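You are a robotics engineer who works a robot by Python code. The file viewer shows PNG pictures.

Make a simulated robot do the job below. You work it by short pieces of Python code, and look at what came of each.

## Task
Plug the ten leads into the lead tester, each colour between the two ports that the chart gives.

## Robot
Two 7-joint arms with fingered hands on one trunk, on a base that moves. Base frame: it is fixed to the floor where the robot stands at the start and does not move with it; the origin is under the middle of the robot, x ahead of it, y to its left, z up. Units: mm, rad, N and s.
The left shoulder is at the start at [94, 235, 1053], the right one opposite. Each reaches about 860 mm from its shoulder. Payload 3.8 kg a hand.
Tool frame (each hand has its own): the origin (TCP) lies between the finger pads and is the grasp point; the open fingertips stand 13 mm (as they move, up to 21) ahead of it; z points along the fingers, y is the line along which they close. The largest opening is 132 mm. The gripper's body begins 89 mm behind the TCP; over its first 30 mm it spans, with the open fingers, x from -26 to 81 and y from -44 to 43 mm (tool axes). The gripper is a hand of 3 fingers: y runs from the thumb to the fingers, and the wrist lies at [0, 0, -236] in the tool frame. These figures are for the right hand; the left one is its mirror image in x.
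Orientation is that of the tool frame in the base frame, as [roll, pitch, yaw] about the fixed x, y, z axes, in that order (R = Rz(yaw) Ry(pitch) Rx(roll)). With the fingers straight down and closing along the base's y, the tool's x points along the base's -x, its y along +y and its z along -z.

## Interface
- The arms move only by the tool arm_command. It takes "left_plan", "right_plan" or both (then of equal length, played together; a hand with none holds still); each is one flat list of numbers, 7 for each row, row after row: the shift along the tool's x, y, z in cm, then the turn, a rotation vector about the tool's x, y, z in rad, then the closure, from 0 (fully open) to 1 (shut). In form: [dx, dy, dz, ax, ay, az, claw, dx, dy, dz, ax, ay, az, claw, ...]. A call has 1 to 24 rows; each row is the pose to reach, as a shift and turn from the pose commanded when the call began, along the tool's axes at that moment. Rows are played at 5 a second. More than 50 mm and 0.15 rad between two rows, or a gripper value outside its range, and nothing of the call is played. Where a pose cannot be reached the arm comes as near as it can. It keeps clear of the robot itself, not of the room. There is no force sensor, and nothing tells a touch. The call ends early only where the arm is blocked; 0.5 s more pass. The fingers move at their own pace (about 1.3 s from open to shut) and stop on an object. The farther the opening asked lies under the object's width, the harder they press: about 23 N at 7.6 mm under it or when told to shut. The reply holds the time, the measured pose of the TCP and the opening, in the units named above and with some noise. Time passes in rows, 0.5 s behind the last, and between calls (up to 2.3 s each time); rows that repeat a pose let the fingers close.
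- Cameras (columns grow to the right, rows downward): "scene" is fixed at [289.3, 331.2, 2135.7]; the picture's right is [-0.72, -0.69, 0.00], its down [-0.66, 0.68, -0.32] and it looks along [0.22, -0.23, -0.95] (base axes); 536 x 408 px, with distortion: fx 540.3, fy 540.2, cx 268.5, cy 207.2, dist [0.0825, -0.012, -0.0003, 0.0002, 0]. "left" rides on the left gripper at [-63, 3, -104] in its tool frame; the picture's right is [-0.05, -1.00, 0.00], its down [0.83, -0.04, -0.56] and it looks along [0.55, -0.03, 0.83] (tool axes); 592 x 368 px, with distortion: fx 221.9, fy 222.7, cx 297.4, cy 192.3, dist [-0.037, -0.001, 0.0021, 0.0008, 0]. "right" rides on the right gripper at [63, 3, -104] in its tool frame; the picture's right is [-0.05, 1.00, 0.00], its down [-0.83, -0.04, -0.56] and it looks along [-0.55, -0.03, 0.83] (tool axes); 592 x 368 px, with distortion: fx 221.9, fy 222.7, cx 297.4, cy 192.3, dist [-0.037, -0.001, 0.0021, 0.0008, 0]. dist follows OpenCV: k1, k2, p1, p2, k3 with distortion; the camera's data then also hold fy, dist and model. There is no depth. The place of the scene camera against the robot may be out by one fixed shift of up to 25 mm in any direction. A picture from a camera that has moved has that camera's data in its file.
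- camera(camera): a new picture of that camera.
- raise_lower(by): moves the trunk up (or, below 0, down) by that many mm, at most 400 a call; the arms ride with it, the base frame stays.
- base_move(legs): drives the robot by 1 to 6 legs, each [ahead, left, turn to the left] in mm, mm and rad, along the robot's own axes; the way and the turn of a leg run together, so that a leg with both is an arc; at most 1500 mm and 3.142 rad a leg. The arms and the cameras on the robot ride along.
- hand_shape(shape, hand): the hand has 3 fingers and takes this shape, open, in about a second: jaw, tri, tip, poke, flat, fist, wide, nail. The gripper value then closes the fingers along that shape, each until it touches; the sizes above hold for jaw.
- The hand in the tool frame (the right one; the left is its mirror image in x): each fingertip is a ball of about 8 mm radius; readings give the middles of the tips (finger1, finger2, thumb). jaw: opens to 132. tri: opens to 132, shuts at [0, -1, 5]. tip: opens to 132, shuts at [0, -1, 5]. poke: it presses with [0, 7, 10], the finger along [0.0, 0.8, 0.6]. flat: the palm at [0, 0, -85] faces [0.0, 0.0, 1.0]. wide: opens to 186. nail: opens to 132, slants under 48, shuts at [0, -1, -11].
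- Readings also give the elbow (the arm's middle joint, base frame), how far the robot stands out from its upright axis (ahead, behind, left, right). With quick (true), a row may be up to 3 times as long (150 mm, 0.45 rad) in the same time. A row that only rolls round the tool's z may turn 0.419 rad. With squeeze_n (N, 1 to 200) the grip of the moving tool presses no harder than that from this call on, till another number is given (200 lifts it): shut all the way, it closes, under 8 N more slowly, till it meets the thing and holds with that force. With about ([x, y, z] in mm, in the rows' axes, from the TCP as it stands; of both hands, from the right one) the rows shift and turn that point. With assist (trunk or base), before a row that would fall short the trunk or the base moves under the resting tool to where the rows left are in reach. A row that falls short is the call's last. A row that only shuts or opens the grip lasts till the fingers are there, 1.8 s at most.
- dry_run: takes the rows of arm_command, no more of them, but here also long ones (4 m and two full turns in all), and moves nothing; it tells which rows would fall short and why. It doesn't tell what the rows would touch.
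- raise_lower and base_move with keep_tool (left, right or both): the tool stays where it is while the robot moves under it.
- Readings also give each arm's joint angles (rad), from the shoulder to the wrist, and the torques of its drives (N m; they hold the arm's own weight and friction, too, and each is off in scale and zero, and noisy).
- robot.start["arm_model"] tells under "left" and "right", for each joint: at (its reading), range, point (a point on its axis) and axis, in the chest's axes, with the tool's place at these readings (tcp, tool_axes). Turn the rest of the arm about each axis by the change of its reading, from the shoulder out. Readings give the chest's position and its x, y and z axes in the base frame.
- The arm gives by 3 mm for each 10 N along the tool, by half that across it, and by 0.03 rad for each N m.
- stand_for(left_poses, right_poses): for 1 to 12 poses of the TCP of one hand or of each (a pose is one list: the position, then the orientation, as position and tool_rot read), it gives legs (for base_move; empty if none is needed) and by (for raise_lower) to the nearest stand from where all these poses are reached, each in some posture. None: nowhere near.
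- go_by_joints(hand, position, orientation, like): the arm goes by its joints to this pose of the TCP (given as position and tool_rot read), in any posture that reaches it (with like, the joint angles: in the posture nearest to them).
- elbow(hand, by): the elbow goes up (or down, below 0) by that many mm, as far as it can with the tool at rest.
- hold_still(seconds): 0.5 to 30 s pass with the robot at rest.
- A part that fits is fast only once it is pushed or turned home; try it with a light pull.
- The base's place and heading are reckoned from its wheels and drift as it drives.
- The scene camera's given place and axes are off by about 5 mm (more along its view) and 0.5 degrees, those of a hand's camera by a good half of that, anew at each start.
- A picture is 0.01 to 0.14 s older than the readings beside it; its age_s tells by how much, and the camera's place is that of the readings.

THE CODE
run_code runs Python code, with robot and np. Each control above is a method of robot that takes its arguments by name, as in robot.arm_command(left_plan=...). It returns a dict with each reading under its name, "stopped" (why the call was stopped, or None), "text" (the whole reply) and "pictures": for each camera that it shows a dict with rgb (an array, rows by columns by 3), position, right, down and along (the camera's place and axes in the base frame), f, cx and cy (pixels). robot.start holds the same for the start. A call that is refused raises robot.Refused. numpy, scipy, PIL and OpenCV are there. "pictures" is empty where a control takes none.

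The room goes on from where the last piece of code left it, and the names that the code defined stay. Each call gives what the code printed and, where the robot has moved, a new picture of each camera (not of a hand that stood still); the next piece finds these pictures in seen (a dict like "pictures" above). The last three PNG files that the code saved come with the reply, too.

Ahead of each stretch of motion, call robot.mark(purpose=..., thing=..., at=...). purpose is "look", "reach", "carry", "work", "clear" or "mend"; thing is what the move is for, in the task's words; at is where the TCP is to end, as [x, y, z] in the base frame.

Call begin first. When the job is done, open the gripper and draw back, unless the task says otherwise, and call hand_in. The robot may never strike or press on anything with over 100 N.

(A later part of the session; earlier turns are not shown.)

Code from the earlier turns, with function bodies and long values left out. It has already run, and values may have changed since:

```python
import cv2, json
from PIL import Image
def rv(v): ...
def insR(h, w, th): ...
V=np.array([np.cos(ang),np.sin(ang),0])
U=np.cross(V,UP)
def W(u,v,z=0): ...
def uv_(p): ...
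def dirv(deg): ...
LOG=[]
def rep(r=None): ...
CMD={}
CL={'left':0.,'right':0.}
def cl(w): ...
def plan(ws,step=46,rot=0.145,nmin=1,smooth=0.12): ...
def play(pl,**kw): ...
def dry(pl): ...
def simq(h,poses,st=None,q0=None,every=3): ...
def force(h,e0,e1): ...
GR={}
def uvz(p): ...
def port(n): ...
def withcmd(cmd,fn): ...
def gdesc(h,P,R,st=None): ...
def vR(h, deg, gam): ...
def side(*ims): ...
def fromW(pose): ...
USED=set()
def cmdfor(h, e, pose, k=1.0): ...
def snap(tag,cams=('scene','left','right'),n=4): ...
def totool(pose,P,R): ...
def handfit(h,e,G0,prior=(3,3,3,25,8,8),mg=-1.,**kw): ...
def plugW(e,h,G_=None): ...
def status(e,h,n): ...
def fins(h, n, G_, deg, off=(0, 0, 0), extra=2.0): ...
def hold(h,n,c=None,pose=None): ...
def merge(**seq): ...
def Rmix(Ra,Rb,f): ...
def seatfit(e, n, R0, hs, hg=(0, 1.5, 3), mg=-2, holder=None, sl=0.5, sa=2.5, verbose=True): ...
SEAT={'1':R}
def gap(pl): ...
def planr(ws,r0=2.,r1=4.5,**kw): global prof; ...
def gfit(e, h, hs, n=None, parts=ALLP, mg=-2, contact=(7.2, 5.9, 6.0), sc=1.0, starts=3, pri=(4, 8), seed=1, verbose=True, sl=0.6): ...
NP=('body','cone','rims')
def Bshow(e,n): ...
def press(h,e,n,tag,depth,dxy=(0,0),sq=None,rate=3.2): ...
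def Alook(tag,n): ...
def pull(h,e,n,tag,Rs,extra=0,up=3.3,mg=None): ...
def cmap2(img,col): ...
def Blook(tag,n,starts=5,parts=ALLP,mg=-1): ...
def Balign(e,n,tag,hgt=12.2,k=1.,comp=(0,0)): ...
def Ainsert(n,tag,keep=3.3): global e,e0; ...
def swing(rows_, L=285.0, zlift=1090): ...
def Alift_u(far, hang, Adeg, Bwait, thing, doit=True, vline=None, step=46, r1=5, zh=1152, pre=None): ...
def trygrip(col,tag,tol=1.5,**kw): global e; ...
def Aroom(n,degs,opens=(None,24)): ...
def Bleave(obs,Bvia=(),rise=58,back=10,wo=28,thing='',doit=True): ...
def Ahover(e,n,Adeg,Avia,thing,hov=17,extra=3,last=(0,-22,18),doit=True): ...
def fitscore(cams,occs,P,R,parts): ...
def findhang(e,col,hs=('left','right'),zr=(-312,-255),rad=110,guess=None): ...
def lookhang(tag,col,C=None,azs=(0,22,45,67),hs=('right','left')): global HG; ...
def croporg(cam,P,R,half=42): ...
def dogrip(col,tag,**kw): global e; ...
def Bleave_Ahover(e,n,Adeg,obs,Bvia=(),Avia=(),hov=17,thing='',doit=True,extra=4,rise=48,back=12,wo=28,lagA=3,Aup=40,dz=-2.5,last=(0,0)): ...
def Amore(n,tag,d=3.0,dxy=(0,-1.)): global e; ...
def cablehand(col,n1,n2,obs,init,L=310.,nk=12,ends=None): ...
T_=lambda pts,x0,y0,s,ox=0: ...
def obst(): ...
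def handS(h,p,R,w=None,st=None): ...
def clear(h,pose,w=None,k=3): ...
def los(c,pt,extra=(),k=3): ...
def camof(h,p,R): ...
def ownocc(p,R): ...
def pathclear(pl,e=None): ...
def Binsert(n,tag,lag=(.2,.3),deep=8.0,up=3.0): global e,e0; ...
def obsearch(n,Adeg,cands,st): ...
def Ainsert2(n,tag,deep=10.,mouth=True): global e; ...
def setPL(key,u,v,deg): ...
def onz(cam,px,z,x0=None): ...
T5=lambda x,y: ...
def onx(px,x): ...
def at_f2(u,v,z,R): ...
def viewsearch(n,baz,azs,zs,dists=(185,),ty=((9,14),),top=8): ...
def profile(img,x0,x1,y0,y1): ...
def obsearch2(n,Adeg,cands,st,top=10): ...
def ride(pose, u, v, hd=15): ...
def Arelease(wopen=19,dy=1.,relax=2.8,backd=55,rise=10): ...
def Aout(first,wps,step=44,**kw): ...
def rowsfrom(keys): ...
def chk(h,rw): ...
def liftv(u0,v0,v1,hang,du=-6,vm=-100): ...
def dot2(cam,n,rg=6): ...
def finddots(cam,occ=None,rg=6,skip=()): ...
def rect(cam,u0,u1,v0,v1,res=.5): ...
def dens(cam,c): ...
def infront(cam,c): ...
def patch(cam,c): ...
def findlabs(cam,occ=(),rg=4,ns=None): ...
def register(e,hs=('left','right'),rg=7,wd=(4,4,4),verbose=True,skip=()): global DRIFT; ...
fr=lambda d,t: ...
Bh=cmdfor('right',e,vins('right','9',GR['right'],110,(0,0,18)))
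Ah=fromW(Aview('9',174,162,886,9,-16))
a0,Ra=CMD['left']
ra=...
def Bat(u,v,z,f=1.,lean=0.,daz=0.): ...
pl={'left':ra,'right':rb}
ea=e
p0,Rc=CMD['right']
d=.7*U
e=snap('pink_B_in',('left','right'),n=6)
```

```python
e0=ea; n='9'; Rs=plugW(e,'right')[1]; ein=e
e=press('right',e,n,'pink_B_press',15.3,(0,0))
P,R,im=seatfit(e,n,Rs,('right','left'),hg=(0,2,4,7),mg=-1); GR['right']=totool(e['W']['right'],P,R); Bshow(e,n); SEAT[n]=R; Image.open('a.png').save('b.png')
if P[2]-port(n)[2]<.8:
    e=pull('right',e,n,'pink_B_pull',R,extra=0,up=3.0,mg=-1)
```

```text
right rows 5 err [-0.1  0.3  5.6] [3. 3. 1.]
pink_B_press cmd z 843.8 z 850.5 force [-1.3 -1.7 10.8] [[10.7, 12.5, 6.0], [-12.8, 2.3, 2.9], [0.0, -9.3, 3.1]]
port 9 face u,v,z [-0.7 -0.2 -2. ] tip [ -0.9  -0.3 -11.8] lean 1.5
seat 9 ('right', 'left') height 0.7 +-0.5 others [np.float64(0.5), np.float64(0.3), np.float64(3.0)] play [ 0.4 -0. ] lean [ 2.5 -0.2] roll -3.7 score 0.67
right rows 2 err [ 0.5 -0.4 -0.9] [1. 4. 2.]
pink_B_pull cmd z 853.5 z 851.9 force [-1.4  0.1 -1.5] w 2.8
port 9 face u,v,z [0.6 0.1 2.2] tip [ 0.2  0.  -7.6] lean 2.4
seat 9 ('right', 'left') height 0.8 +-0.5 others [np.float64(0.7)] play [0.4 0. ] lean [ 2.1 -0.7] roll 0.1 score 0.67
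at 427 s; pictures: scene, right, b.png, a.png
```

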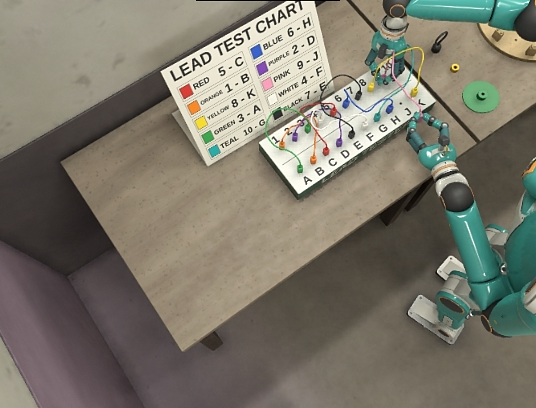

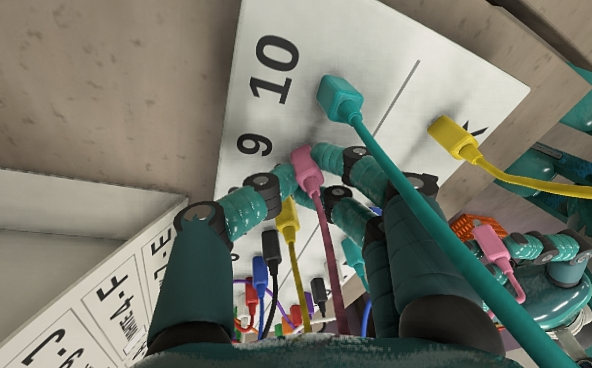

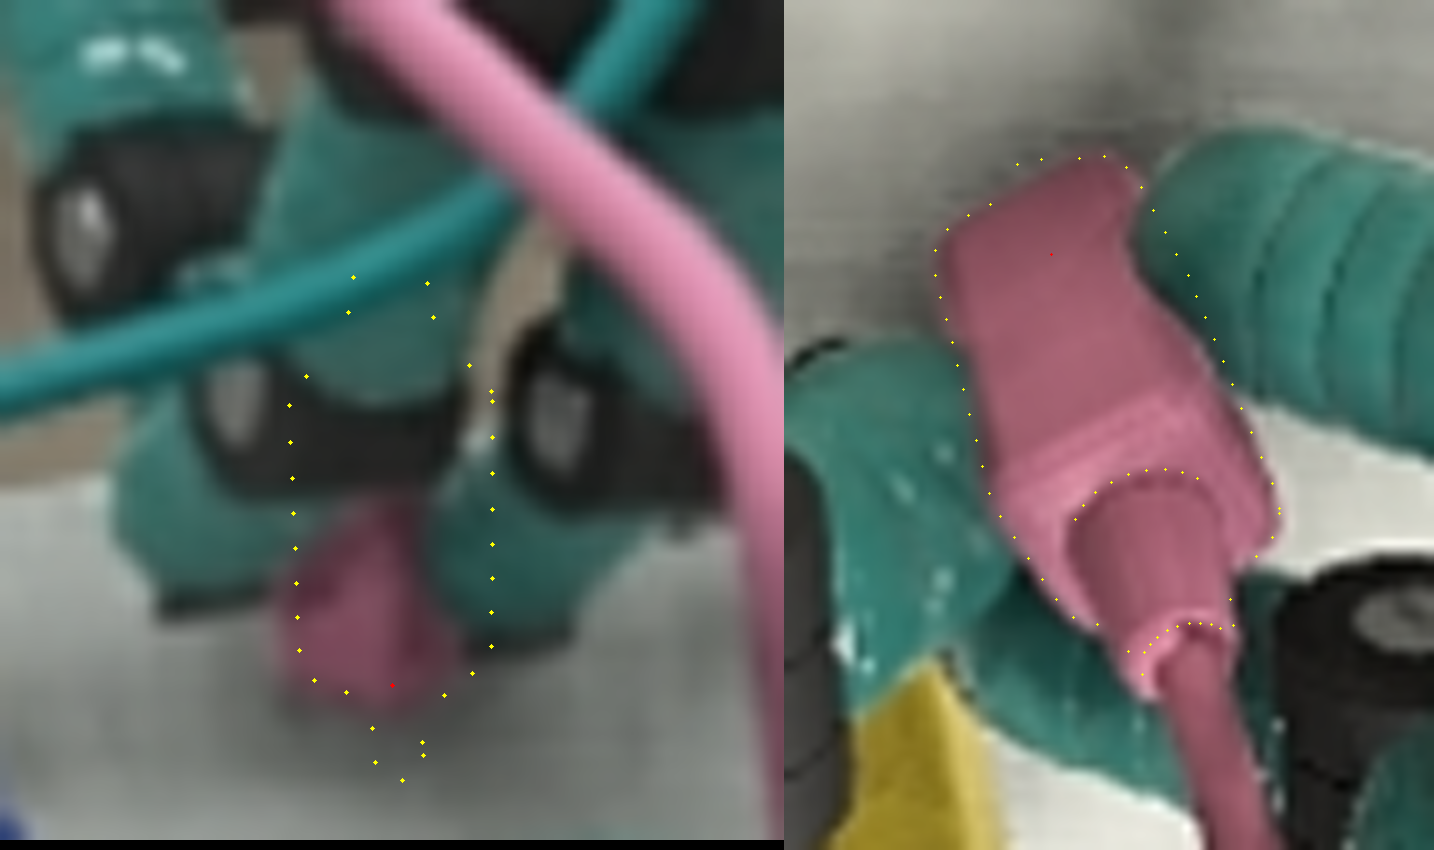

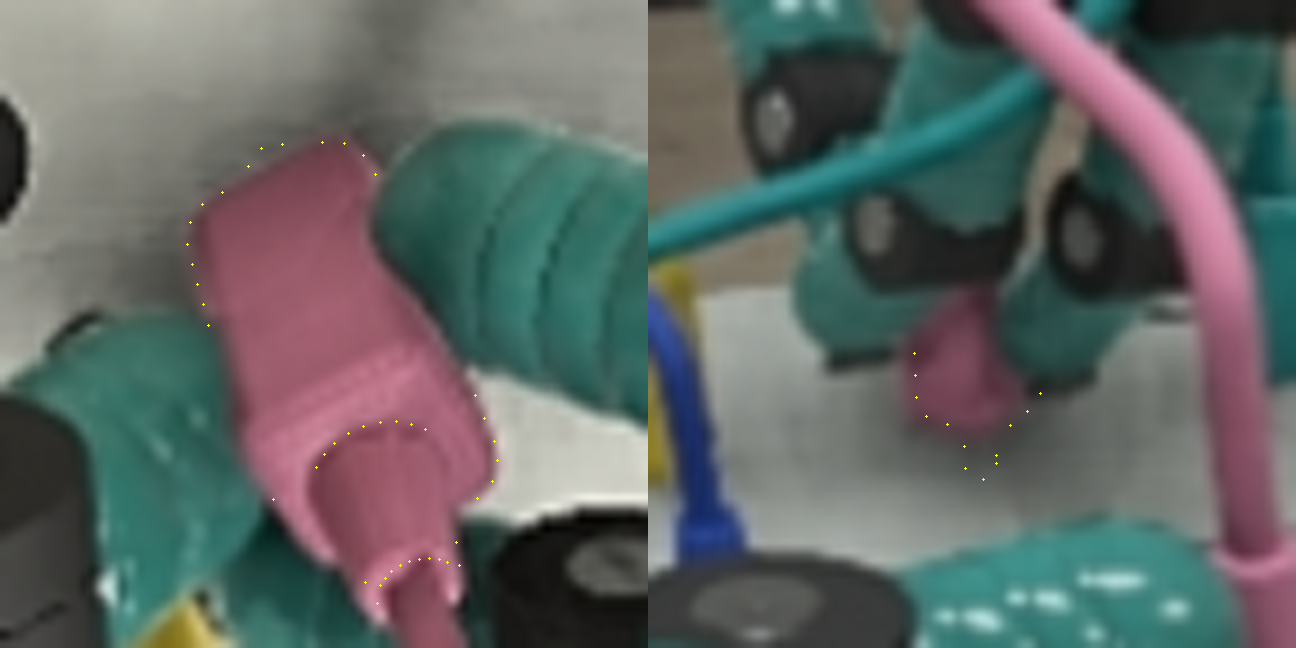

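```python
USED.add('9'); SKIP=set()
GR['left'],im=handfit('left',e,GR['left'],mg=-2,prior=(2,2,2,6,4,4),spread=(1,1,1,3,2,2),n=6); print(gdesc('left',*GR['left'],e['st']),GR['left'][0].round(1))
cands=[]
for az in list(range(56,80,4))+list(range(100,130,5)):
    for z in (862,880,900,920):
        for d in (140,165):
            for gam in (30,38):
                p=port('J')-d*dirv(az); u,v=uv_(p); cands.append((round(u),round(v),z,az,gam))
obsearch2('J',3,cands,(379,-524,15),top=14)
```

```text
left gam -90.0 side -6.9 | f1 [-33.   -9.1   1.6] f2 [ -9.7 -12.6   2.6] th [-18.8  14.1   1.8] | tip [30.1 -3.9  6.7] {'rms': 0.69, 'n': 140, 'sd': array([0.5 , 0.1 , 0.74, 0.73, 0.42, 0.12]), 'score': [0.58, 0.58, 0.58, 0.56], 'tipspread': array([0. , 0. , 0. , 1.1])}
tilt -0.0 yaw 6.9 roll 4.0 | f1 [-33.   -9.1   1.6] f2 [ -9.7 -12.6   2.6] th [-18.8  14.1   1.8] | tip [30.1 -3.9  6.7] [20.3 -2.7  6.7]
(454, 74, 862, 120, 30) [(47.0, '10')] 92 [(16.0, 'A'), (16.0, 'K')] [(1.0, 'A')] 262 [304. 214.] [ 1.05  0.73 -0.27  1.13  1.36 -1.81 -3.  ] 0.048
(448, 84, 862, 125, 30) [(42.0, '10')] 95 [(16.0, 'A'), (19.0, 'K')] [(1.0, 'A')] 263 [303. 214.] [ 1.01  0.75 -0.26  1.03  1.39 -1.83 -3.  ] 0.225
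(448, 84, 862, 125, 38) [(42.0, '10')] 95 [(16.0, 'A'), (19.0, 'K')] [(1.0, 'A')] 265 [303. 198.] [ 0.96  0.75 -0.19  0.92  1.49 -1.84 -3.  ] 0.321
(468, 98, 862, 125, 30) [(66.0, '10')] 119 [(16.0, 'A'), (18.0, 'K')] [(1.0, 'A')] 286 [304. 221.] [ 0.98  0.81 -0.25  0.96  1.43 -1.82 -3.  ] 0.328
(468, 98, 862, 125, 38) [(66.0, '10')] 120 [(16.0, 'A'), (18.0, 'K')] [(1.0, 'A')] 288 [303. 203.] [ 0.93  0.78 -0.18  0.87  1.51 -1.84 -3.  ] 0.386
(448, 84, 880, 125, 30) [(46.0, '10')] 96 [(16.0, 'A'), (19.0, 'K')] [(1.0, 'A')] 270 [303. 200.] [ 1.05  0.75 -0.25  1.03  1.39 -1.86 -3.  ] 0.192
(448, 84, 880, 125, 38) [(45.0, '10')] 97 [(16.0, 'A'), (19.0, 'K')] [(1.0, 'A')] 270 [302. 184.] [ 1.    0.75 -0.19  0.93  1.49 -1.86 -3.  ] 0.286
(468, 98, 880, 125, 30) [(69.0, '10')] 121 [(16.0, 'A'), (19.0, 'K')] [(1.0, 'A')] 292 [303. 208.] [ 1.01  0.8  -0.24  0.97  1.43 -1.85 -3.  ] 0.297
(468, 98, 880, 125, 38) [(68.0, '10')] 121 [(16.0, 'A'), (18.0, 'K')] [(1.0, 'A')] 293 [302. 190.] [ 0.97  0.78 -0.18  0.87  1.52 -1.87 -3.  ] 0.352
(448, 84, 900, 125, 38) [(45.0, 'teal')] 102 [(16.0, 'A'), (19.0, 'K')] [(1.0, 'A')] 278 [301. 169.] [ 1.04  0.74 -0.18  0.94  1.49 -1.9  -3.  ] 0.247
(468, 98, 900, 125, 38) [(68.0, 'teal')] 125 [(16.0, 'A'), (18.0, 'K')] [(1.0, 'A')] 300 [302. 176.] [ 1.02  0.78 -0.17  0.88  1.52 -1.9  -3.  ] 0.315
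(454, 74, 862, 120, 38) [(47.0, '10')] 92 [(15.0, 'K'), (16.0, 'A')] [(1.0, 'A')] 264 [303. 197.] [ 0.97  0.74 -0.2   1.03  1.47 -1.8  -3.  ] 0.179
(476, 86, 862, 120, 30) [(72.0, '10')] 117 [(15.0, 'K'), (16.0, 'A')] [(1.0, 'A')] 286 [304. 221.] [ 1.    0.79 -0.25  1.06  1.41 -1.8  -3.  ] 0.159
(476, 86, 862, 120, 38) [(71.0, '10')] 118 [(15.0, 'K'), (16.0, 'A')] [(1.0, 'A')] 288 [303. 203.] [ 0.94  0.8  -0.19  0.97  1.51 -1.8  -3.  ] 0.265
at 427 s; pictures: none, as the robot has not moved
```

```python
obsearch2('J',3,[c for c in cands if c[3]<80],(379,-524,15),top=8)
obsearch2('J',3,[c for c in cands if 100<=c[3]<=110 and c[4]==30],(379,-524,15),top=5)
```

```text
(486, -58, 862, 68, 38) [(105.0, 'K')] 73 [(9.0, 'A'), (9.0, 'K')] [(1.0, 'A')] 288 [303. 203.] [ 1.14  1.63 -1.3   2.24  1.33 -0.46 -1.51] 0.000
(482, -69, 862, 64, 38) [(108.0, 'K')] 66 [(8.0, 'A'), (12.0, 'K')] [(1.0, 'A')] 289 [303. 203.] [ 1.1   1.63 -1.27  2.32  1.09 -0.49 -1.23] 0.000
(463, -49, 862, 68, 38) [(82.0, 'K')] 49 [(8.0, 'A'), (10.0, 'K')] [(1.0, 'A')] 265 [302. 197.] [ 1.16  1.55 -1.29  2.22  1.27 -0.51 -1.43] 0.000
(476, -79, 862, 60, 38) [(109.0, 'K')] 57 [(7.0, 'A'), (15.0, 'K')] [(1.0, 'A')] 289 [303. 203.] [ 1.07  1.61 -1.25  2.38  0.89 -0.56 -0.98] 0.000
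(459, -58, 862, 64, 38) [(83.0, 'K')] 45 [(7.0, 'A'), (13.0, 'K')] [(1.0, 'A')] 265 [302. 198.] [ 1.13  1.55 -1.26  2.28  1.07 -0.55 -1.19] 0.000
(486, -58, 862, 68, 30) [(104.0, 'K')] 71 [(7.0, 'A'), (10.0, 'K')] [(1.0, 'A')] 286 [304. 221.] [ 1.21  1.58 -1.28  2.23  1.36 -0.67 -1.47] 0.000
(486, -58, 880, 68, 38) [(107.0, 'K')] 75 [(7.0, 'A'), (10.0, 'K')] [(1.0, 'A')] 294 [302. 190.] [ 1.16  1.66 -1.28  2.27  1.39 -0.48 -1.54] 0.000
(466, -40, 862, 72, 30) [(79.0, 'K')] 51 [(7.0, 'A'), (7.0, 'K')] [(1.0, 'A')] 262 [303. 214.] [ 1.26  1.49 -1.29  2.14  1.45 -0.71 -1.6 ] 0.000
(488, 60, 862, 110, 30) [(84.0, '10')] 110 [(8.0, 'K'), (16.0, 'A')] [(1.0, 'A')] 286 [304. 221.] [ 1.32  1.19 -1.18  1.34  2.06 -1.22 -2.94] 0.000
(465, 51, 862, 110, 30) [(62.0, '10')] 86 [(7.0, 'K'), (16.0, 'A')] [(1.0, 'A')] 263 [303. 214.] [ 1.33  1.17 -1.18  1.39  2.04 -1.19 -2.87] 0.000
(465, 51, 880, 110, 30) [(64.0, '10')] 88 [(7.0, 'K'), (15.0, 'A')] [(1.0, 'A')] 269 [302. 200.] [ 1.36  1.19 -1.17  1.41  2.04 -1.21 -2.85] 0.000
(488, 60, 880, 110, 30) [(86.0, '10')] 112 [(7.0, 'K'), (15.0, 'A')] [(1.0, 'A')] 292 [303. 208.] [ 1.34  1.21 -1.17  1.36  2.07 -1.25 -2.92] 0.000
(465, 51, 900, 110, 30) [(64.0, 'teal')] 93 [(7.0, 'K'), (13.0, 'A')] [(1.0, 'A')] 278 [302. 186.] [ 1.38  1.21 -1.16  1.42  2.05 -1.24 -2.83] 0.000
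at 427 s; pictures: none, as the robot has not moved
```

```python
obs=(W(484,-64,864),vR('right',66,37))
p,Rc=CMD['right']; p=p+[0,0,-2.5]; first=[(p,Rc,1.),(p,Rc,cl(25))]; c0=CL['right']; CL['right']=cl(25)
R1=rv(U*np.radians(4))@rv([0,0,np.radians(-5)])@Rc
rb=withcmd({'right':(p,Rc)},lambda:plan({'right':[(p+[0,0,62],Rc,cl(25)),(p+6*V+[0,0,125],R1,cl(27)),(p+22*U+8*V+[0,0,172],Rmix(R1,obs[1],.15),cl(30))]},step=38,smooth=.12))['right']; CL['right']=c0
pl={'right':first+rb}; pathclear(pl); simq('right',pl['right'],every=2)
if dry(pl):
    robot.mark(purpose='clear',thing='pink lead, plug in port 9',at=[float(x) for x in rb[-1][0]]); play(pl)
    e=snap('pink_B_up'); register(e)
    Image.fromarray(side(cv2.resize(e['scene']['rgb'][10:160,340:460],None,fx=6,fy=6,interpolation=cv2.INTER_CUBIC),cv2.resize(e['left']['rgb'][0:200,160:380],None,fx=4,fy=4,interpolation=cv2.INTER_CUBIC))).save('a.png')
```

```text
right -15p-9 -12yel -13yel -17yel -11teal -12teal -4yel 13yel 20yel
   right 0 [ 1.61  0.53 -1.21  0.73  1.69 -1.52 -2.74] 0.000 [ 543.  -95. 1115.]
   right 2 [ 1.62  0.54 -1.21  0.74  1.69 -1.53 -2.73] 0.000 [ 545.  -94. 1119.]
   right 4 [ 1.7   0.6  -1.18  0.83  1.72 -1.61 -2.65] 0.000 [ 556.  -90. 1152.]
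   right 6 [ 1.77  0.73 -1.14  0.98  1.74 -1.63 -2.47] 0.000 [ 588.  -89. 1187.]
   right 8 [ 1.77  0.8  -1.11  1.05  1.76 -1.63 -2.4 ] 0.000 [ 610.  -90. 1197.]
dry 9 rows: every row is in reach
right rows 9 err [-0.9  1.2 -1.4] [ 6. -1. -3.]
drift [-1.49 -6.54  0.19]
  left [] labels ['E'] corr [ 0.1  0.6  0.5  0.9 -0.4  0.3] res [0.]
  right ['J'] labels ['7', '8', '9', '10', 'H', 'J', 'K'] corr [-0.  -0.6  0.  -0.2  1.3 -1.7] res [0.3 0.1 0.2 0.2 0.4 0.2 0.2 0.1]
at 430 s; pictures: scene, right, a.png
```

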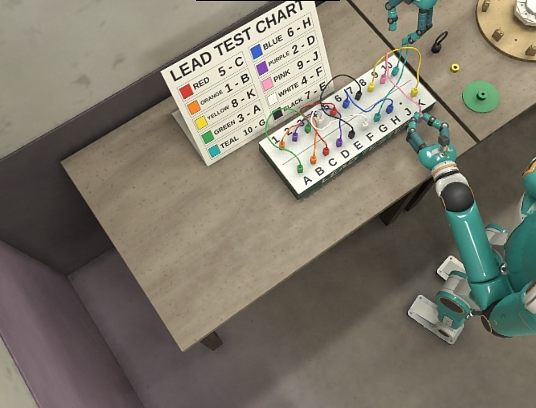

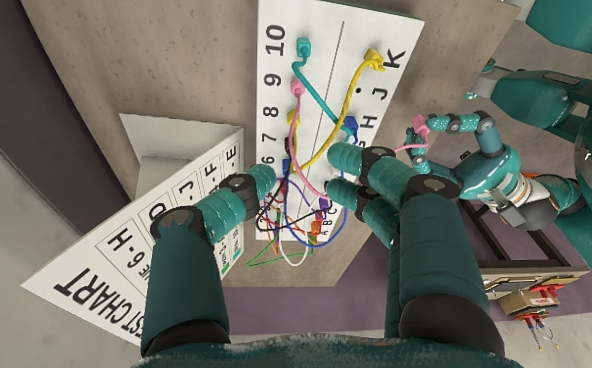

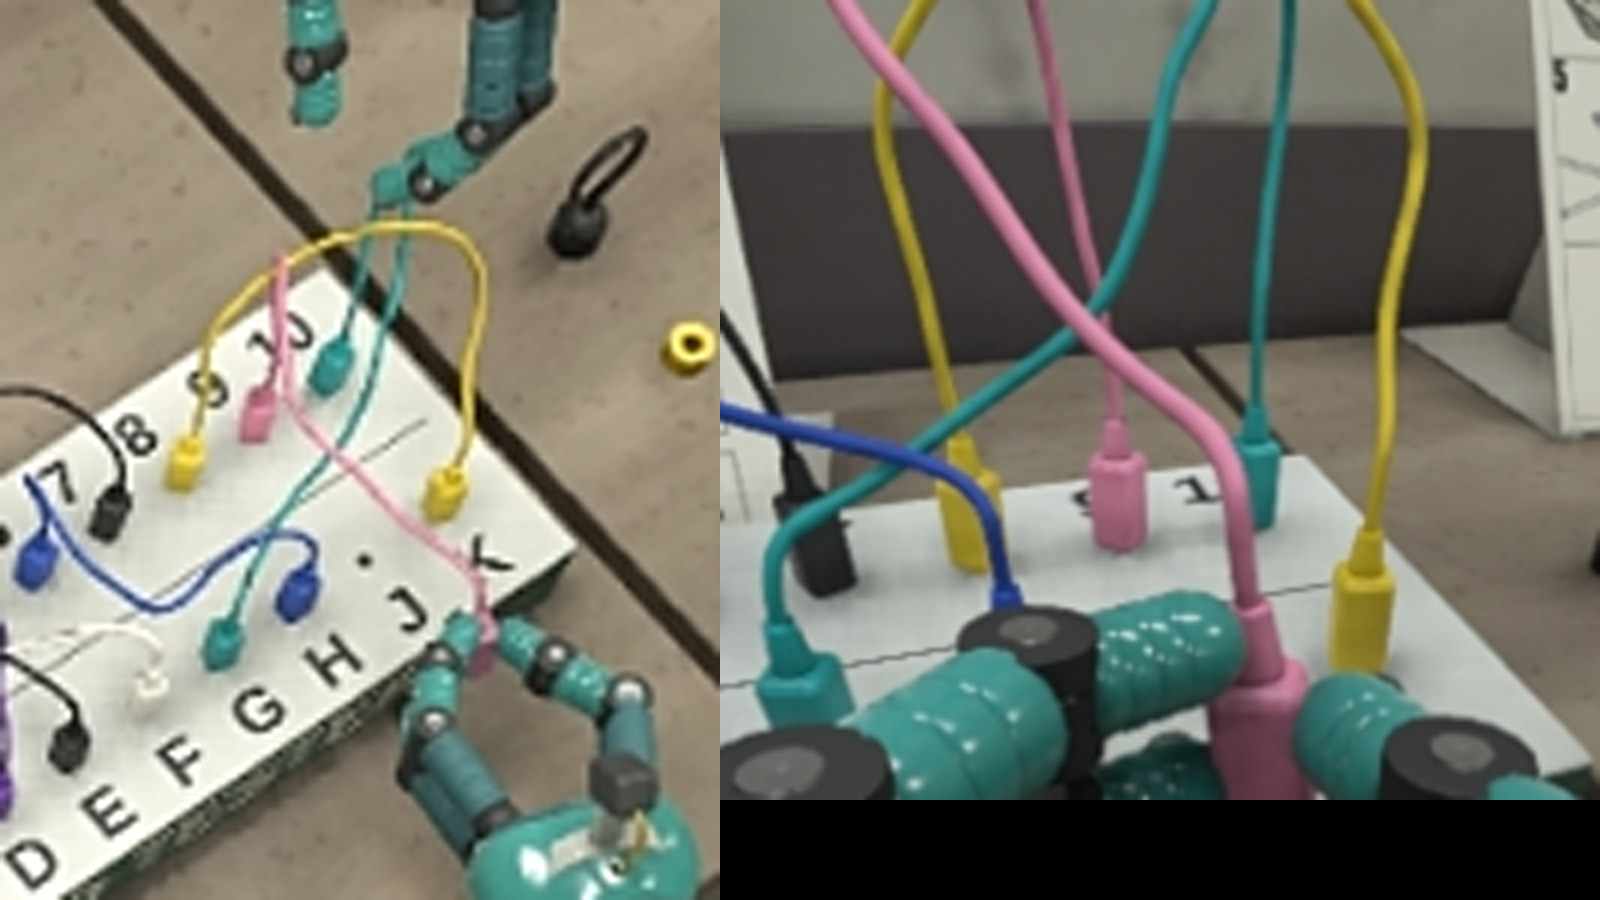

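```python
for n in ('9','8','10','7'):
    P,R,im=seatfit(e,n,SEAT[n],('left','right'),hg=(0,1.5),mg=0)
    if n=='9': Image.fromarray(im).save('a.png')
Rc=CMD['right'][1]
rb=plan({'right':[(W(425,72,1018),Rmix(Rc,obs[1],.3),cl(34)),(W(476,-5,950),Rmix(Rc,obs[1],.7),cl(36)),(obs[0],obs[1],cl(36))]},step=40,smooth=.12)['right']
Ah=cmdfor('left',e,fins('left','J',GR['left'],3,(0,0,16),3),k=0); Ra=CMD['left'][1]
ra=planr({'left':[(Ah[0]-42*dirv(0)+[0,0,18],Rmix(Ra,Ah[1],.85)),(Ah[0]-18*dirv(3)+[0,0,11],Ah[1]),Ah]},r0=1.5,r1=4,nmin=9,smooth=.12)['left']
pl=merge(right=rb,left=hold('left',2)+ra); print(gap(pl)); pathclear(pl); simq('left',ra,every=4); dry(pl)
```

```text
seat 9 ('left', 'right') height 0.1 +-0.3 others [np.float64(0.1)] play [-0.7  0.3] lean [1.3 0.9] roll 4.4 score 0.67
seat 8 ('left', 'right') height -0.4 +-0.4 others [np.float64(-0.5)] play [-0.5 -0.2] lean [-0.7 -1.1] roll 6.5 score 0.67
Traceback (most recent call last):
  File "code293", line 2, in <module>
    P,R,im=seatfit(e,n,SEAT[n],('left','right'),hg=(0,1.5),mg=0)
                       ~~~~^^^
KeyError: '10'
at 430 s; pictures: a.png
```

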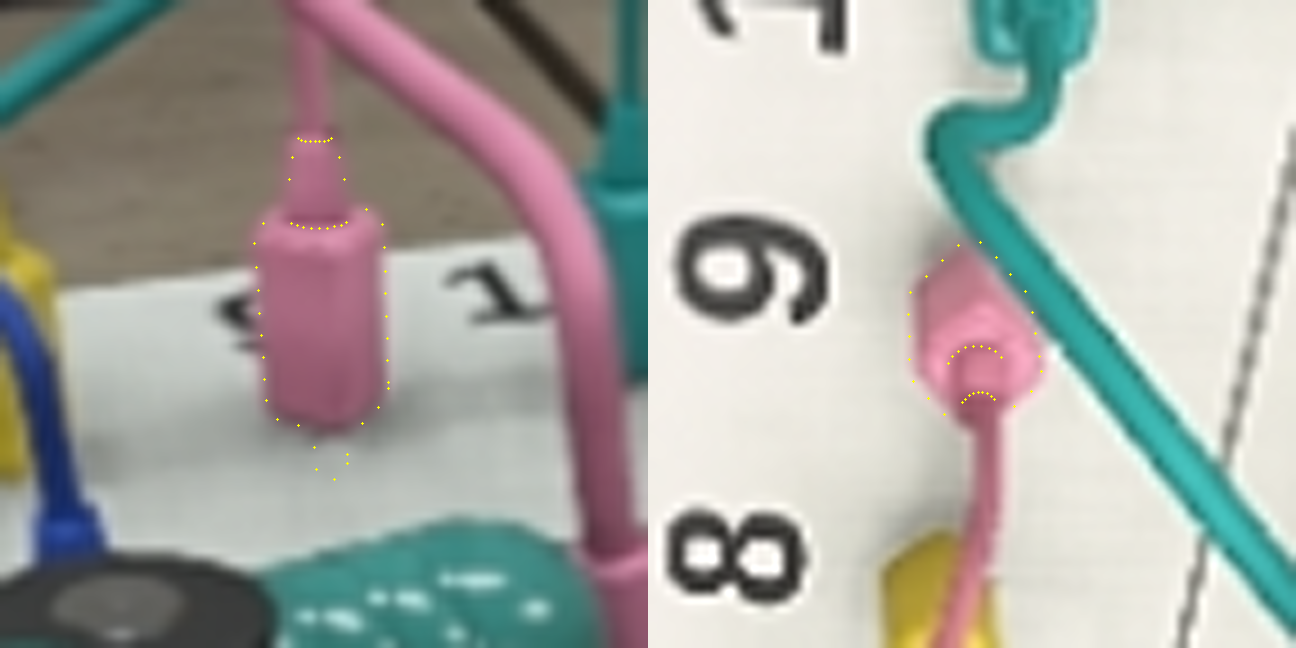

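```python
Rc=CMD['right'][1]
rb=plan({'right':[(W(425,72,1018),Rmix(Rc,obs[1],.3),cl(34)),(W(476,-5,950),Rmix(Rc,obs[1],.7),cl(36)),(obs[0],obs[1],cl(36))]},step=40,smooth=.12)['right']
Ah=cmdfor('left',e,fins('left','J',GR['left'],3,(0,0,16),3),k=0); Ra=CMD['left'][1]
ra=planr({'left':[(Ah[0]-42*dirv(0)+[0,0,18],Rmix(Ra,Ah[1],.85)),(Ah[0]-18*dirv(3)+[0,0,11],Ah[1]),Ah]},r0=1.5,r1=4,nmin=9,smooth=.12)['left']
pl=merge(right=rb,left=hold('left',2)+ra); print(gap(pl)); pathclear(pl); simq('left',ra,every=4); dry(pl); print([uvz(x[0]).round().astype(int).tolist() for x in ra])
```

```text
[169. 172. 176. 154. 131. 109.  87.  66.  67.  72.  73.]
right 22yel 30 44 54 63 81 97 105 109 111 111
left 61 61 59 54 49 44 40 28 14H 6H 3H
   left 0 [ 0.13 -0.05 -0.49  2.09  0.15 -0.59  1.31] 0.000 [ 170. -570.  828.]
   left 4 [-0.   -0.4  -0.52  1.87 -0.6  -0.3   1.58] 0.000 [ 282. -574.  862.]
   left 8 [ 0.18 -0.4  -0.47  1.63 -1.27 -0.32  2.29] 0.000 [ 271. -528.  858.]
dry 11 rows: every row is in reach
[[311, -74, 886], [315, -67, 886], [318, -60, 885], [322, -53, 885], [325, -45, 885], [327, -29, 880], [327, -13, 874], [327, -4, 869], [327, -1, 867]]
at 430 s; pictures: scene
```

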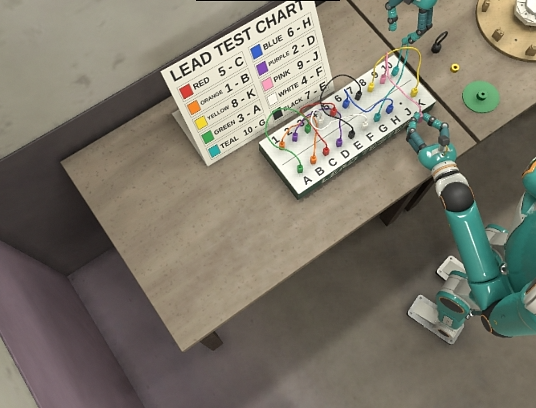

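```python
for d in LOG[-6:]:
    if 'W' in d and 'left' in d['W']:
        o=d['cmd']['left'][0]-fromW(d['W']['left'])[0]; print(d['tag'],np.round([o@U,o@V,o[2]],1))
Ah=cmdfor('left',e,fins('left','J',GR['left'],3,(0,0,16),3),k=.5)
ra=planr({'left':[(Ah[0]-42*dirv(0)+[0,0,18],Rmix(Ra,Ah[1],.85)),(Ah[0]-18*dirv(3)+[0,0,11],Ah[1]),Ah]},r0=1.5,r1=4,nmin=9,smooth=.12)['left']
pl=merge(right=rb,left=hold('left',2)+ra)
if dry(pl):
    robot.mark(purpose='carry',thing='pink lead, plug for port J',at=[float(x) for x in Ah[0]]); play(pl); rep()
    FORCE={'left':['J'],'right':['J']}; e=Alook('pink_A_hover','J'); e0=e; FORCE={}
```

```text
pink_B_hover [ 1.5  0.7 -1.8]
pink_B_al [ 1.6 -0.1 -1.1]
pink_B_in [ 1.4  0.1 -1.4]
pink_B_press [ 1.3  0.5 -1.1]
pink_B_pull [ 1.1 -0.7 -1.4]
pink_B_up [ 1.4 -0.4 -0.8]
dry 11 rows: every row is in reach
right rows 11 err [-1.6 -0.7 -1.1] [ 2. -1.  0.]
left rows 11 err [ 0.6  0.1 -0.3] [-0.  1. -1.]
left uvz [327.   -0.9 866.2] w 8.4 q [ 0.39 -0.11 -0.71  1.64 -1.18 -0.67  2.56] elb [ 179. -487.  837.]
right uvz [485.  -65.5 862.9] w 33.8 q [ 0.96  1.61 -1.1   2.28  1.23 -0.54 -1.41] elb [ 864. -238. 1170.]
base uv [ 379. -524.] hd 15.2 chest [26.1, -383.7, 1155.6] out [537.0, 280.0, 309.0, 620.0]
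drift [-1.46 -6.09 -3.14]
  left ['J'] labels ['E', 'F', 'J'] corr [ 0.1  0.1  0.5  1.6 -0.3 -1.8] res [0.  0.  0.1 0.1]
  right ['J'] labels [] corr [-0.1 -0.1 -0.4 -0.5  0.3  0. ] res [0.]
left gam -90.8 side -7.4 | f1 [-34.1  -8.7   3. ] f2 [-10.8 -12.4   3.6] th [-19.8  13.    4.8] | tip [31.1 -3.9  8. ] {'rms': 0.65, 'n': 130, 'sd': array([0.46, 0.08, 0.7 , 0.68, 0.42, 0.13]), 'score': [0.62, 0.61, 0.61, 0.6], 'tipspread': array([0. , 0. , 0.1, 0.3])}
port J face u,v,z [-0.1  1.1 15. ] tip [0.  0.5 5.3] lean 3.9
{'rms': 0.64, 'n': 182, 'sd': array([0.12, 0.06, 0.18, 0.57, 0.24, 0.12]), 'score': [0.68, 0.67, 0.67, 0.66], 'tipspread': array([0. , 0. , 0.1, 0.2])}
port J face u,v,z [-0.   1.3 14.9] tip [0.1 0.6 5.1] lean 4.4
tilt -1.2 yaw 7.3 roll 4.1 | f1 [-34.2  -8.6   3.8] f2 [-10.9 -12.3   4.4] th [-19.9  13.1   4.5] | tip [31.2 -4.   8.1]
at 434 s; pictures: scene, right, left, a.png
```

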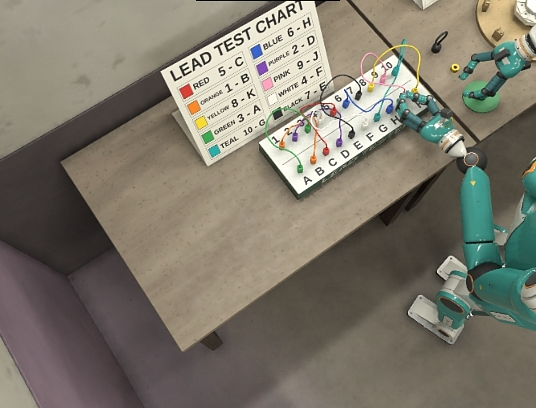

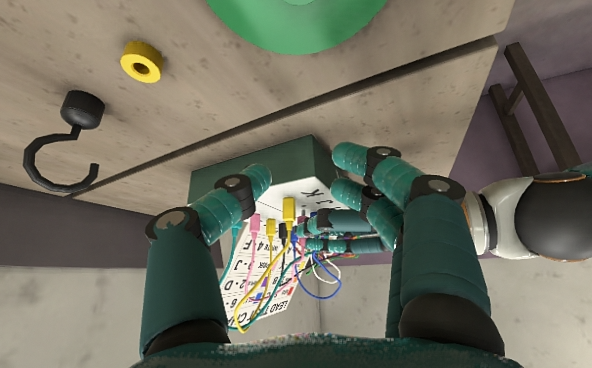

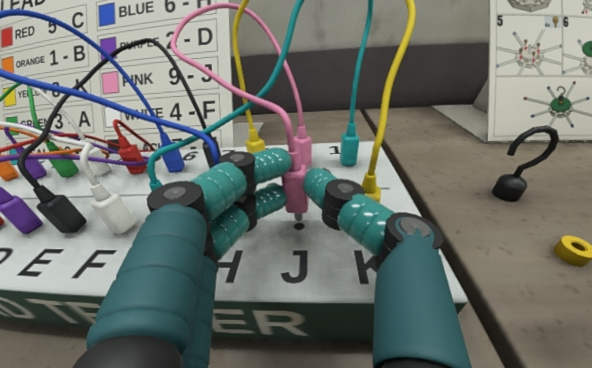

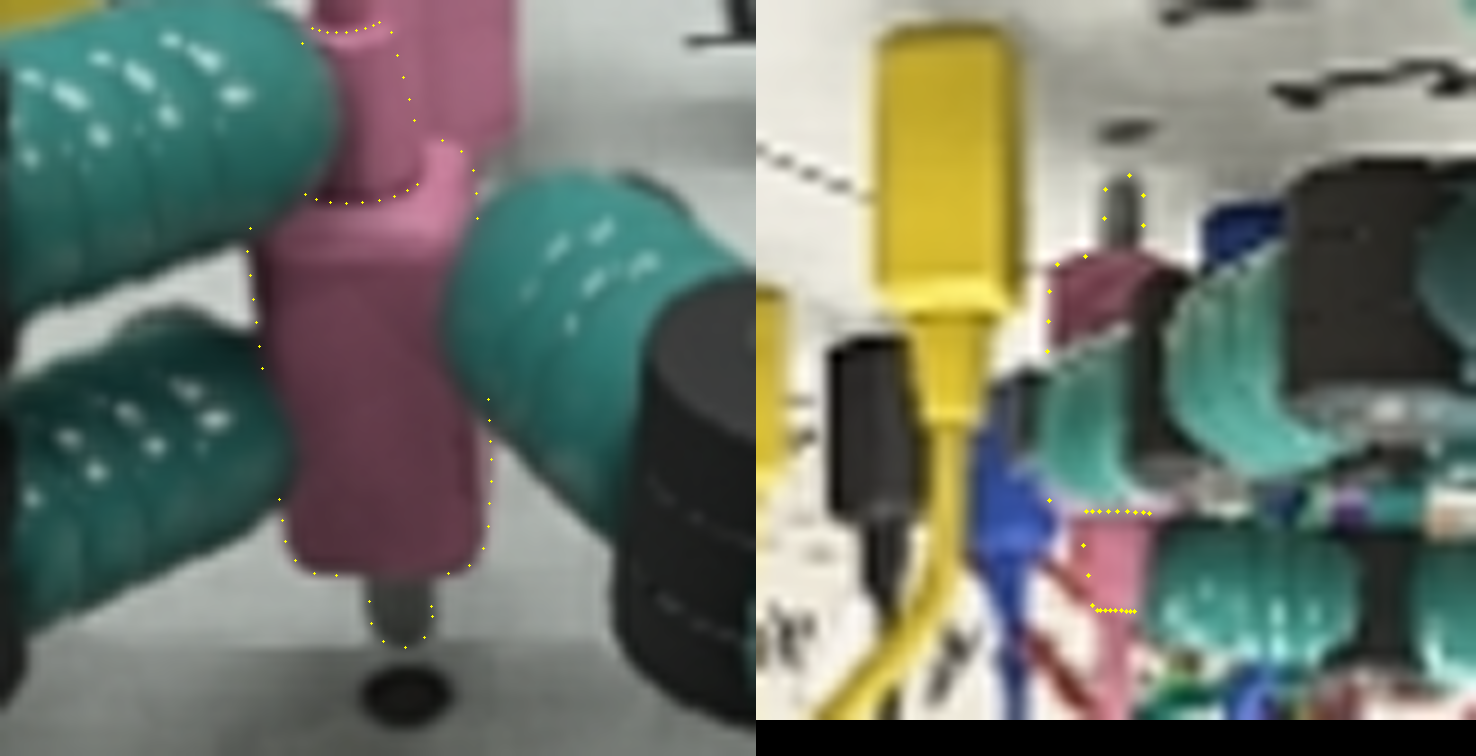

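```python
SKIP={'J'}
robot.mark(purpose='work',thing='pink plug into port J',at=[float(x) for x in CMD['left'][0]-[0,0,15]])
print(Ainsert2('J','pink_A',deep=9.5))
```

```text
left rows 2 err [-1.1  1.8  1. ] [2. 2. 0.]
force [-0.7  1.1  1. ]
port J face u,v,z [-0.4 -0.2  9.8] tip [-0.2 -0.9  0. ] lean 4.4
{'rms': 0.74, 'n': 181, 'sd': array([0.15, 0.06, 0.2 , 0.57, 0.29, 0.12]), 'score': [0.56, 0.56, 0.55, 0.55], 'tipspread': array([0. , 0.3, 0.3, 0.5])}
port J face u,v,z [-0.8  1.   8.9] tip [-0.7  0.2 -0.9] lean 4.5
left rows 6 err [-0.9  0.4  9.9] [ -2. -15.  -4.]
pink_A_press cmd z 842.2 z 851.5 force [-4.9  3.8 17.5] [[-12.1, 9.7, 3.7], [12.2, 11.1, 5.0], [-0.5, -11.7, 3.1]]
port J face u,v,z [ 0.8  0.6 -1.5] tip [  0.9   0.  -11.2] lean 3.5
seat J ('left', 'right') height 0.5 +-0.3 others [np.float64(0.5), np.float64(4.2), np.float64(7.9)] play [ 0.3 -0.1] lean [0.4 1.7] roll -5.6 score 0.67
left rows 2 err [-0.8  0.4 -1.7] [ 2.  4. -1.]
pink_A_pull cmd z 854.8 z 852.8 force [ 3.3 -1.5 -6.5] w 9.5
port J face u,v,z [ 0.4  0.8 -0.3] tip [  0.5   0.  -10. ] lean 4.6
seat J ('left', 'right') height 0.4 +-0.3 others [np.float64(0.4)] play [-0.2 -0.2] lean [1.4 3.3] roll -0.2 score 0.64
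True
at 437 s; pictures: scene, left, b.png, a.png
```

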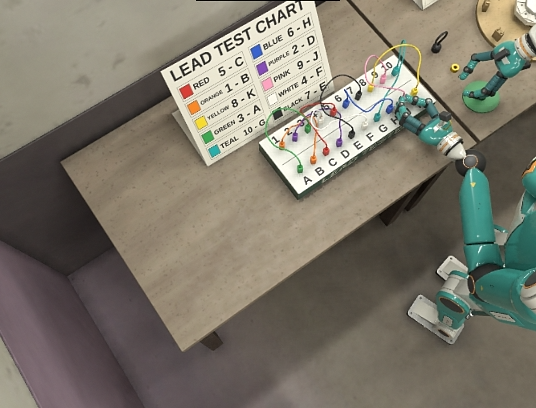

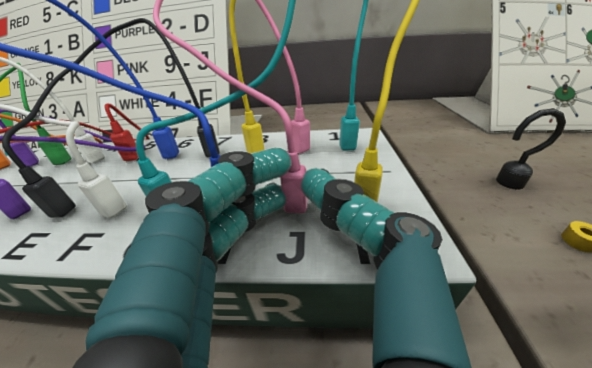

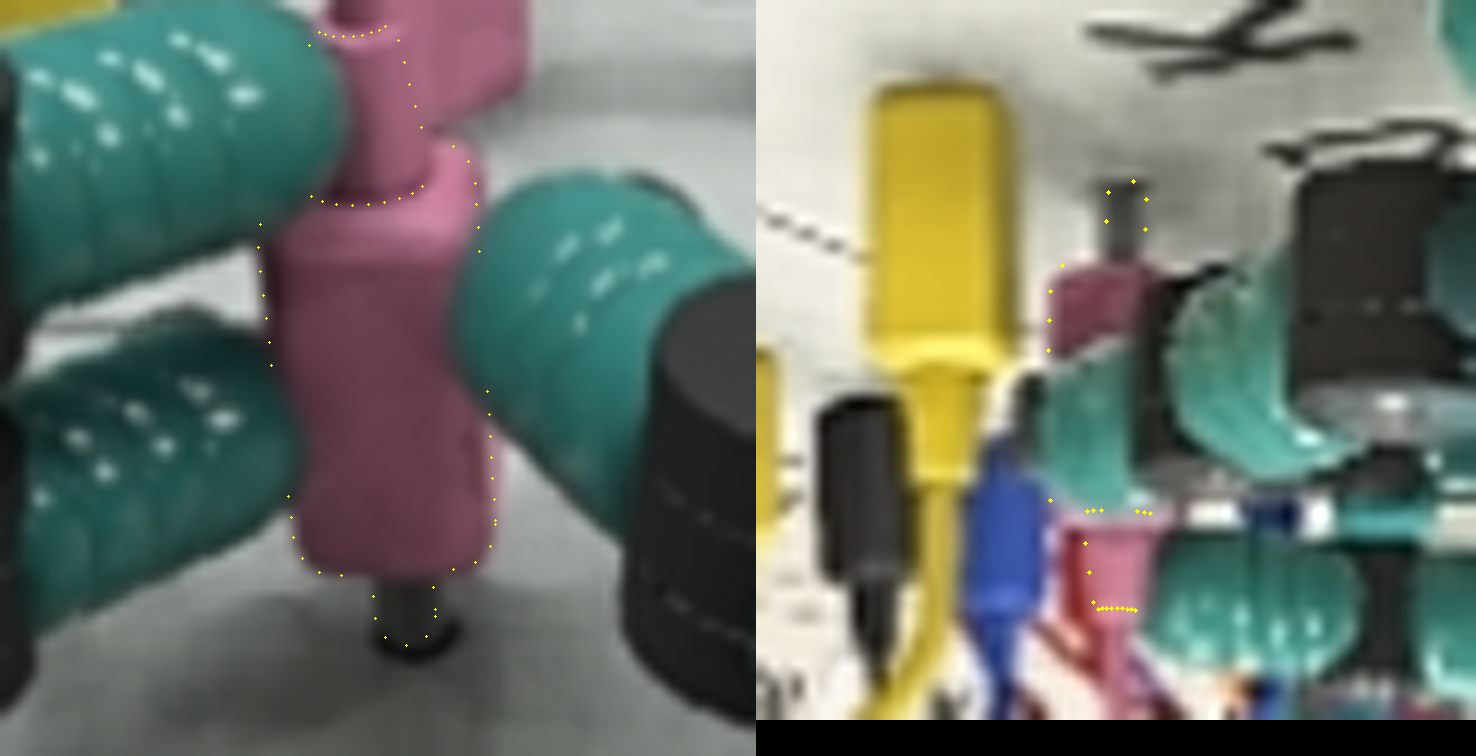

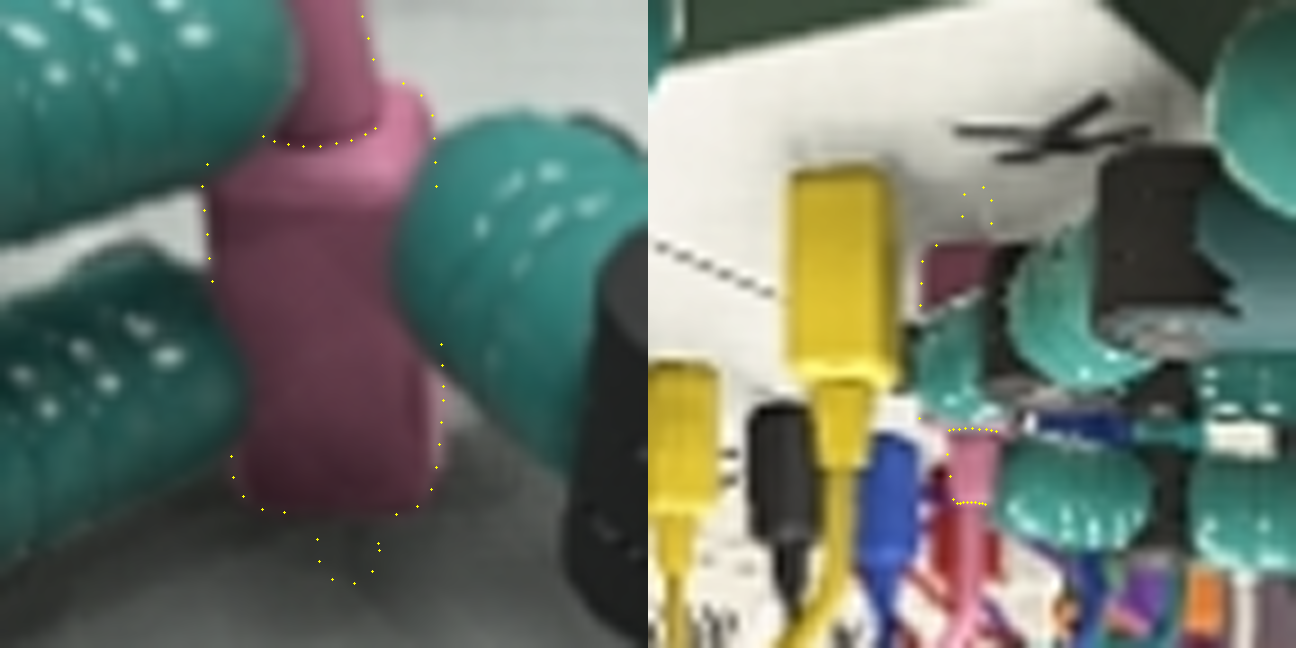

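```python
SKIP=set(); print(sorted(USED),len(USED))
first,bk=Arelease(wopen=20,dy=0,relax=3.2,backd=58); Rc=bk[1]
Rv=insR('left',dirv(2),np.radians(3))
ra=Aout(first,[bk,(W(285,-100,872),Rmix(Rc,Rv,.5),cl(50)),(W(185,-130,880),Rv,0.)],step=38,smooth=.1)
ra+=[ra[-1]]*1
pl={'left':ra}; pathclear(pl); print(gap(pl)); simq('left',ra,every=4); print([round(132*(1-x[2])) for x in ra])
if dry(pl):
    robot.mark(purpose='clear',thing='pink lead, plug in port J',at=[float(x) for x in ra[-1][0]]); play(pl); rep()
    e=snap('final1',n=8); register(e)
    Image.fromarray(cv2.resize(e['left']['rgb'][0:220,60:560],None,fx=3.8,fy=3.8,interpolation=cv2.INTER_CUBIC)).save('a.png')
    Image.fromarray(cv2.resize(e['scene']['rgb'][25:210,250:450],None,fx=6,fy=6,interpolation=cv2.INTER_CUBIC)).save('b.png')
```

```text
['1', '10', '2', '3', '4', '5', '6', '7', '8', '9', 'A', 'B', 'C', 'D', 'E', 'F', 'G', 'H', 'J', 'K'] 20
left -13p-J 0K 5J 23J 49 69 87 96 106 113 114 114
[ 73.  73.  70.  64.  71.  96. 127. 159. 192. 212. 219. 219.]
   left 0 [ 0.38 -0.12 -0.7   1.6  -1.25 -0.64  2.63] 0.000 [ 183. -492.  837.]
   left 4 [ 0.21 -0.06 -0.79  1.82 -1.25 -0.68  2.55] 0.000 [ 174. -548.  830.]
   left 8 [ 0.05  0.25 -0.68  2.17 -0.98 -0.61  2.53] 0.000 [  84. -620.  836.]
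   left 11 [ 0.03  0.32 -0.63  2.22 -0.93 -0.59  2.56] 0.000 [  63. -631.  842.]
[0, 20, 20, 20, 24, 40, 60, 85, 111, 127, 132, 132]
dry 12 rows: every row is in reach
left rows 12 err [0.3 0.3 0.2] [ 4. -1.  0.]
left uvz [ 184.7 -129.8  880.2] w 124.8 q [ 0.04  0.34 -0.64  2.22 -0.93 -0.6   2.56] elb [  58. -630.  845.]
right uvz [484.1 -64.7 862.9] w 33.8 q [ 0.96  1.62 -1.1   2.28  1.24 -0.54 -1.41] elb [ 864. -238. 1170.]
base uv [ 379. -524.] hd 15.2 chest [25.7, -383.9, 1156.3] out [464.0, 280.0, 403.0, 620.0]
drift [-1.87 -5.37 -4.69]
  left [] labels ['C', 'D', 'E', 'F', 'G', 'H', 'K'] corr [-0.   0.1  0.5  0.7 -0.6 -0.1] res [0.  0.1 0.1 0.1 0.  0.1 0. ]
  right [] labels [] corr [0. 0. 0. 0. 0. 0.] res [0.]
at 441 s; pictures: scene, left, a.png, b.png
```

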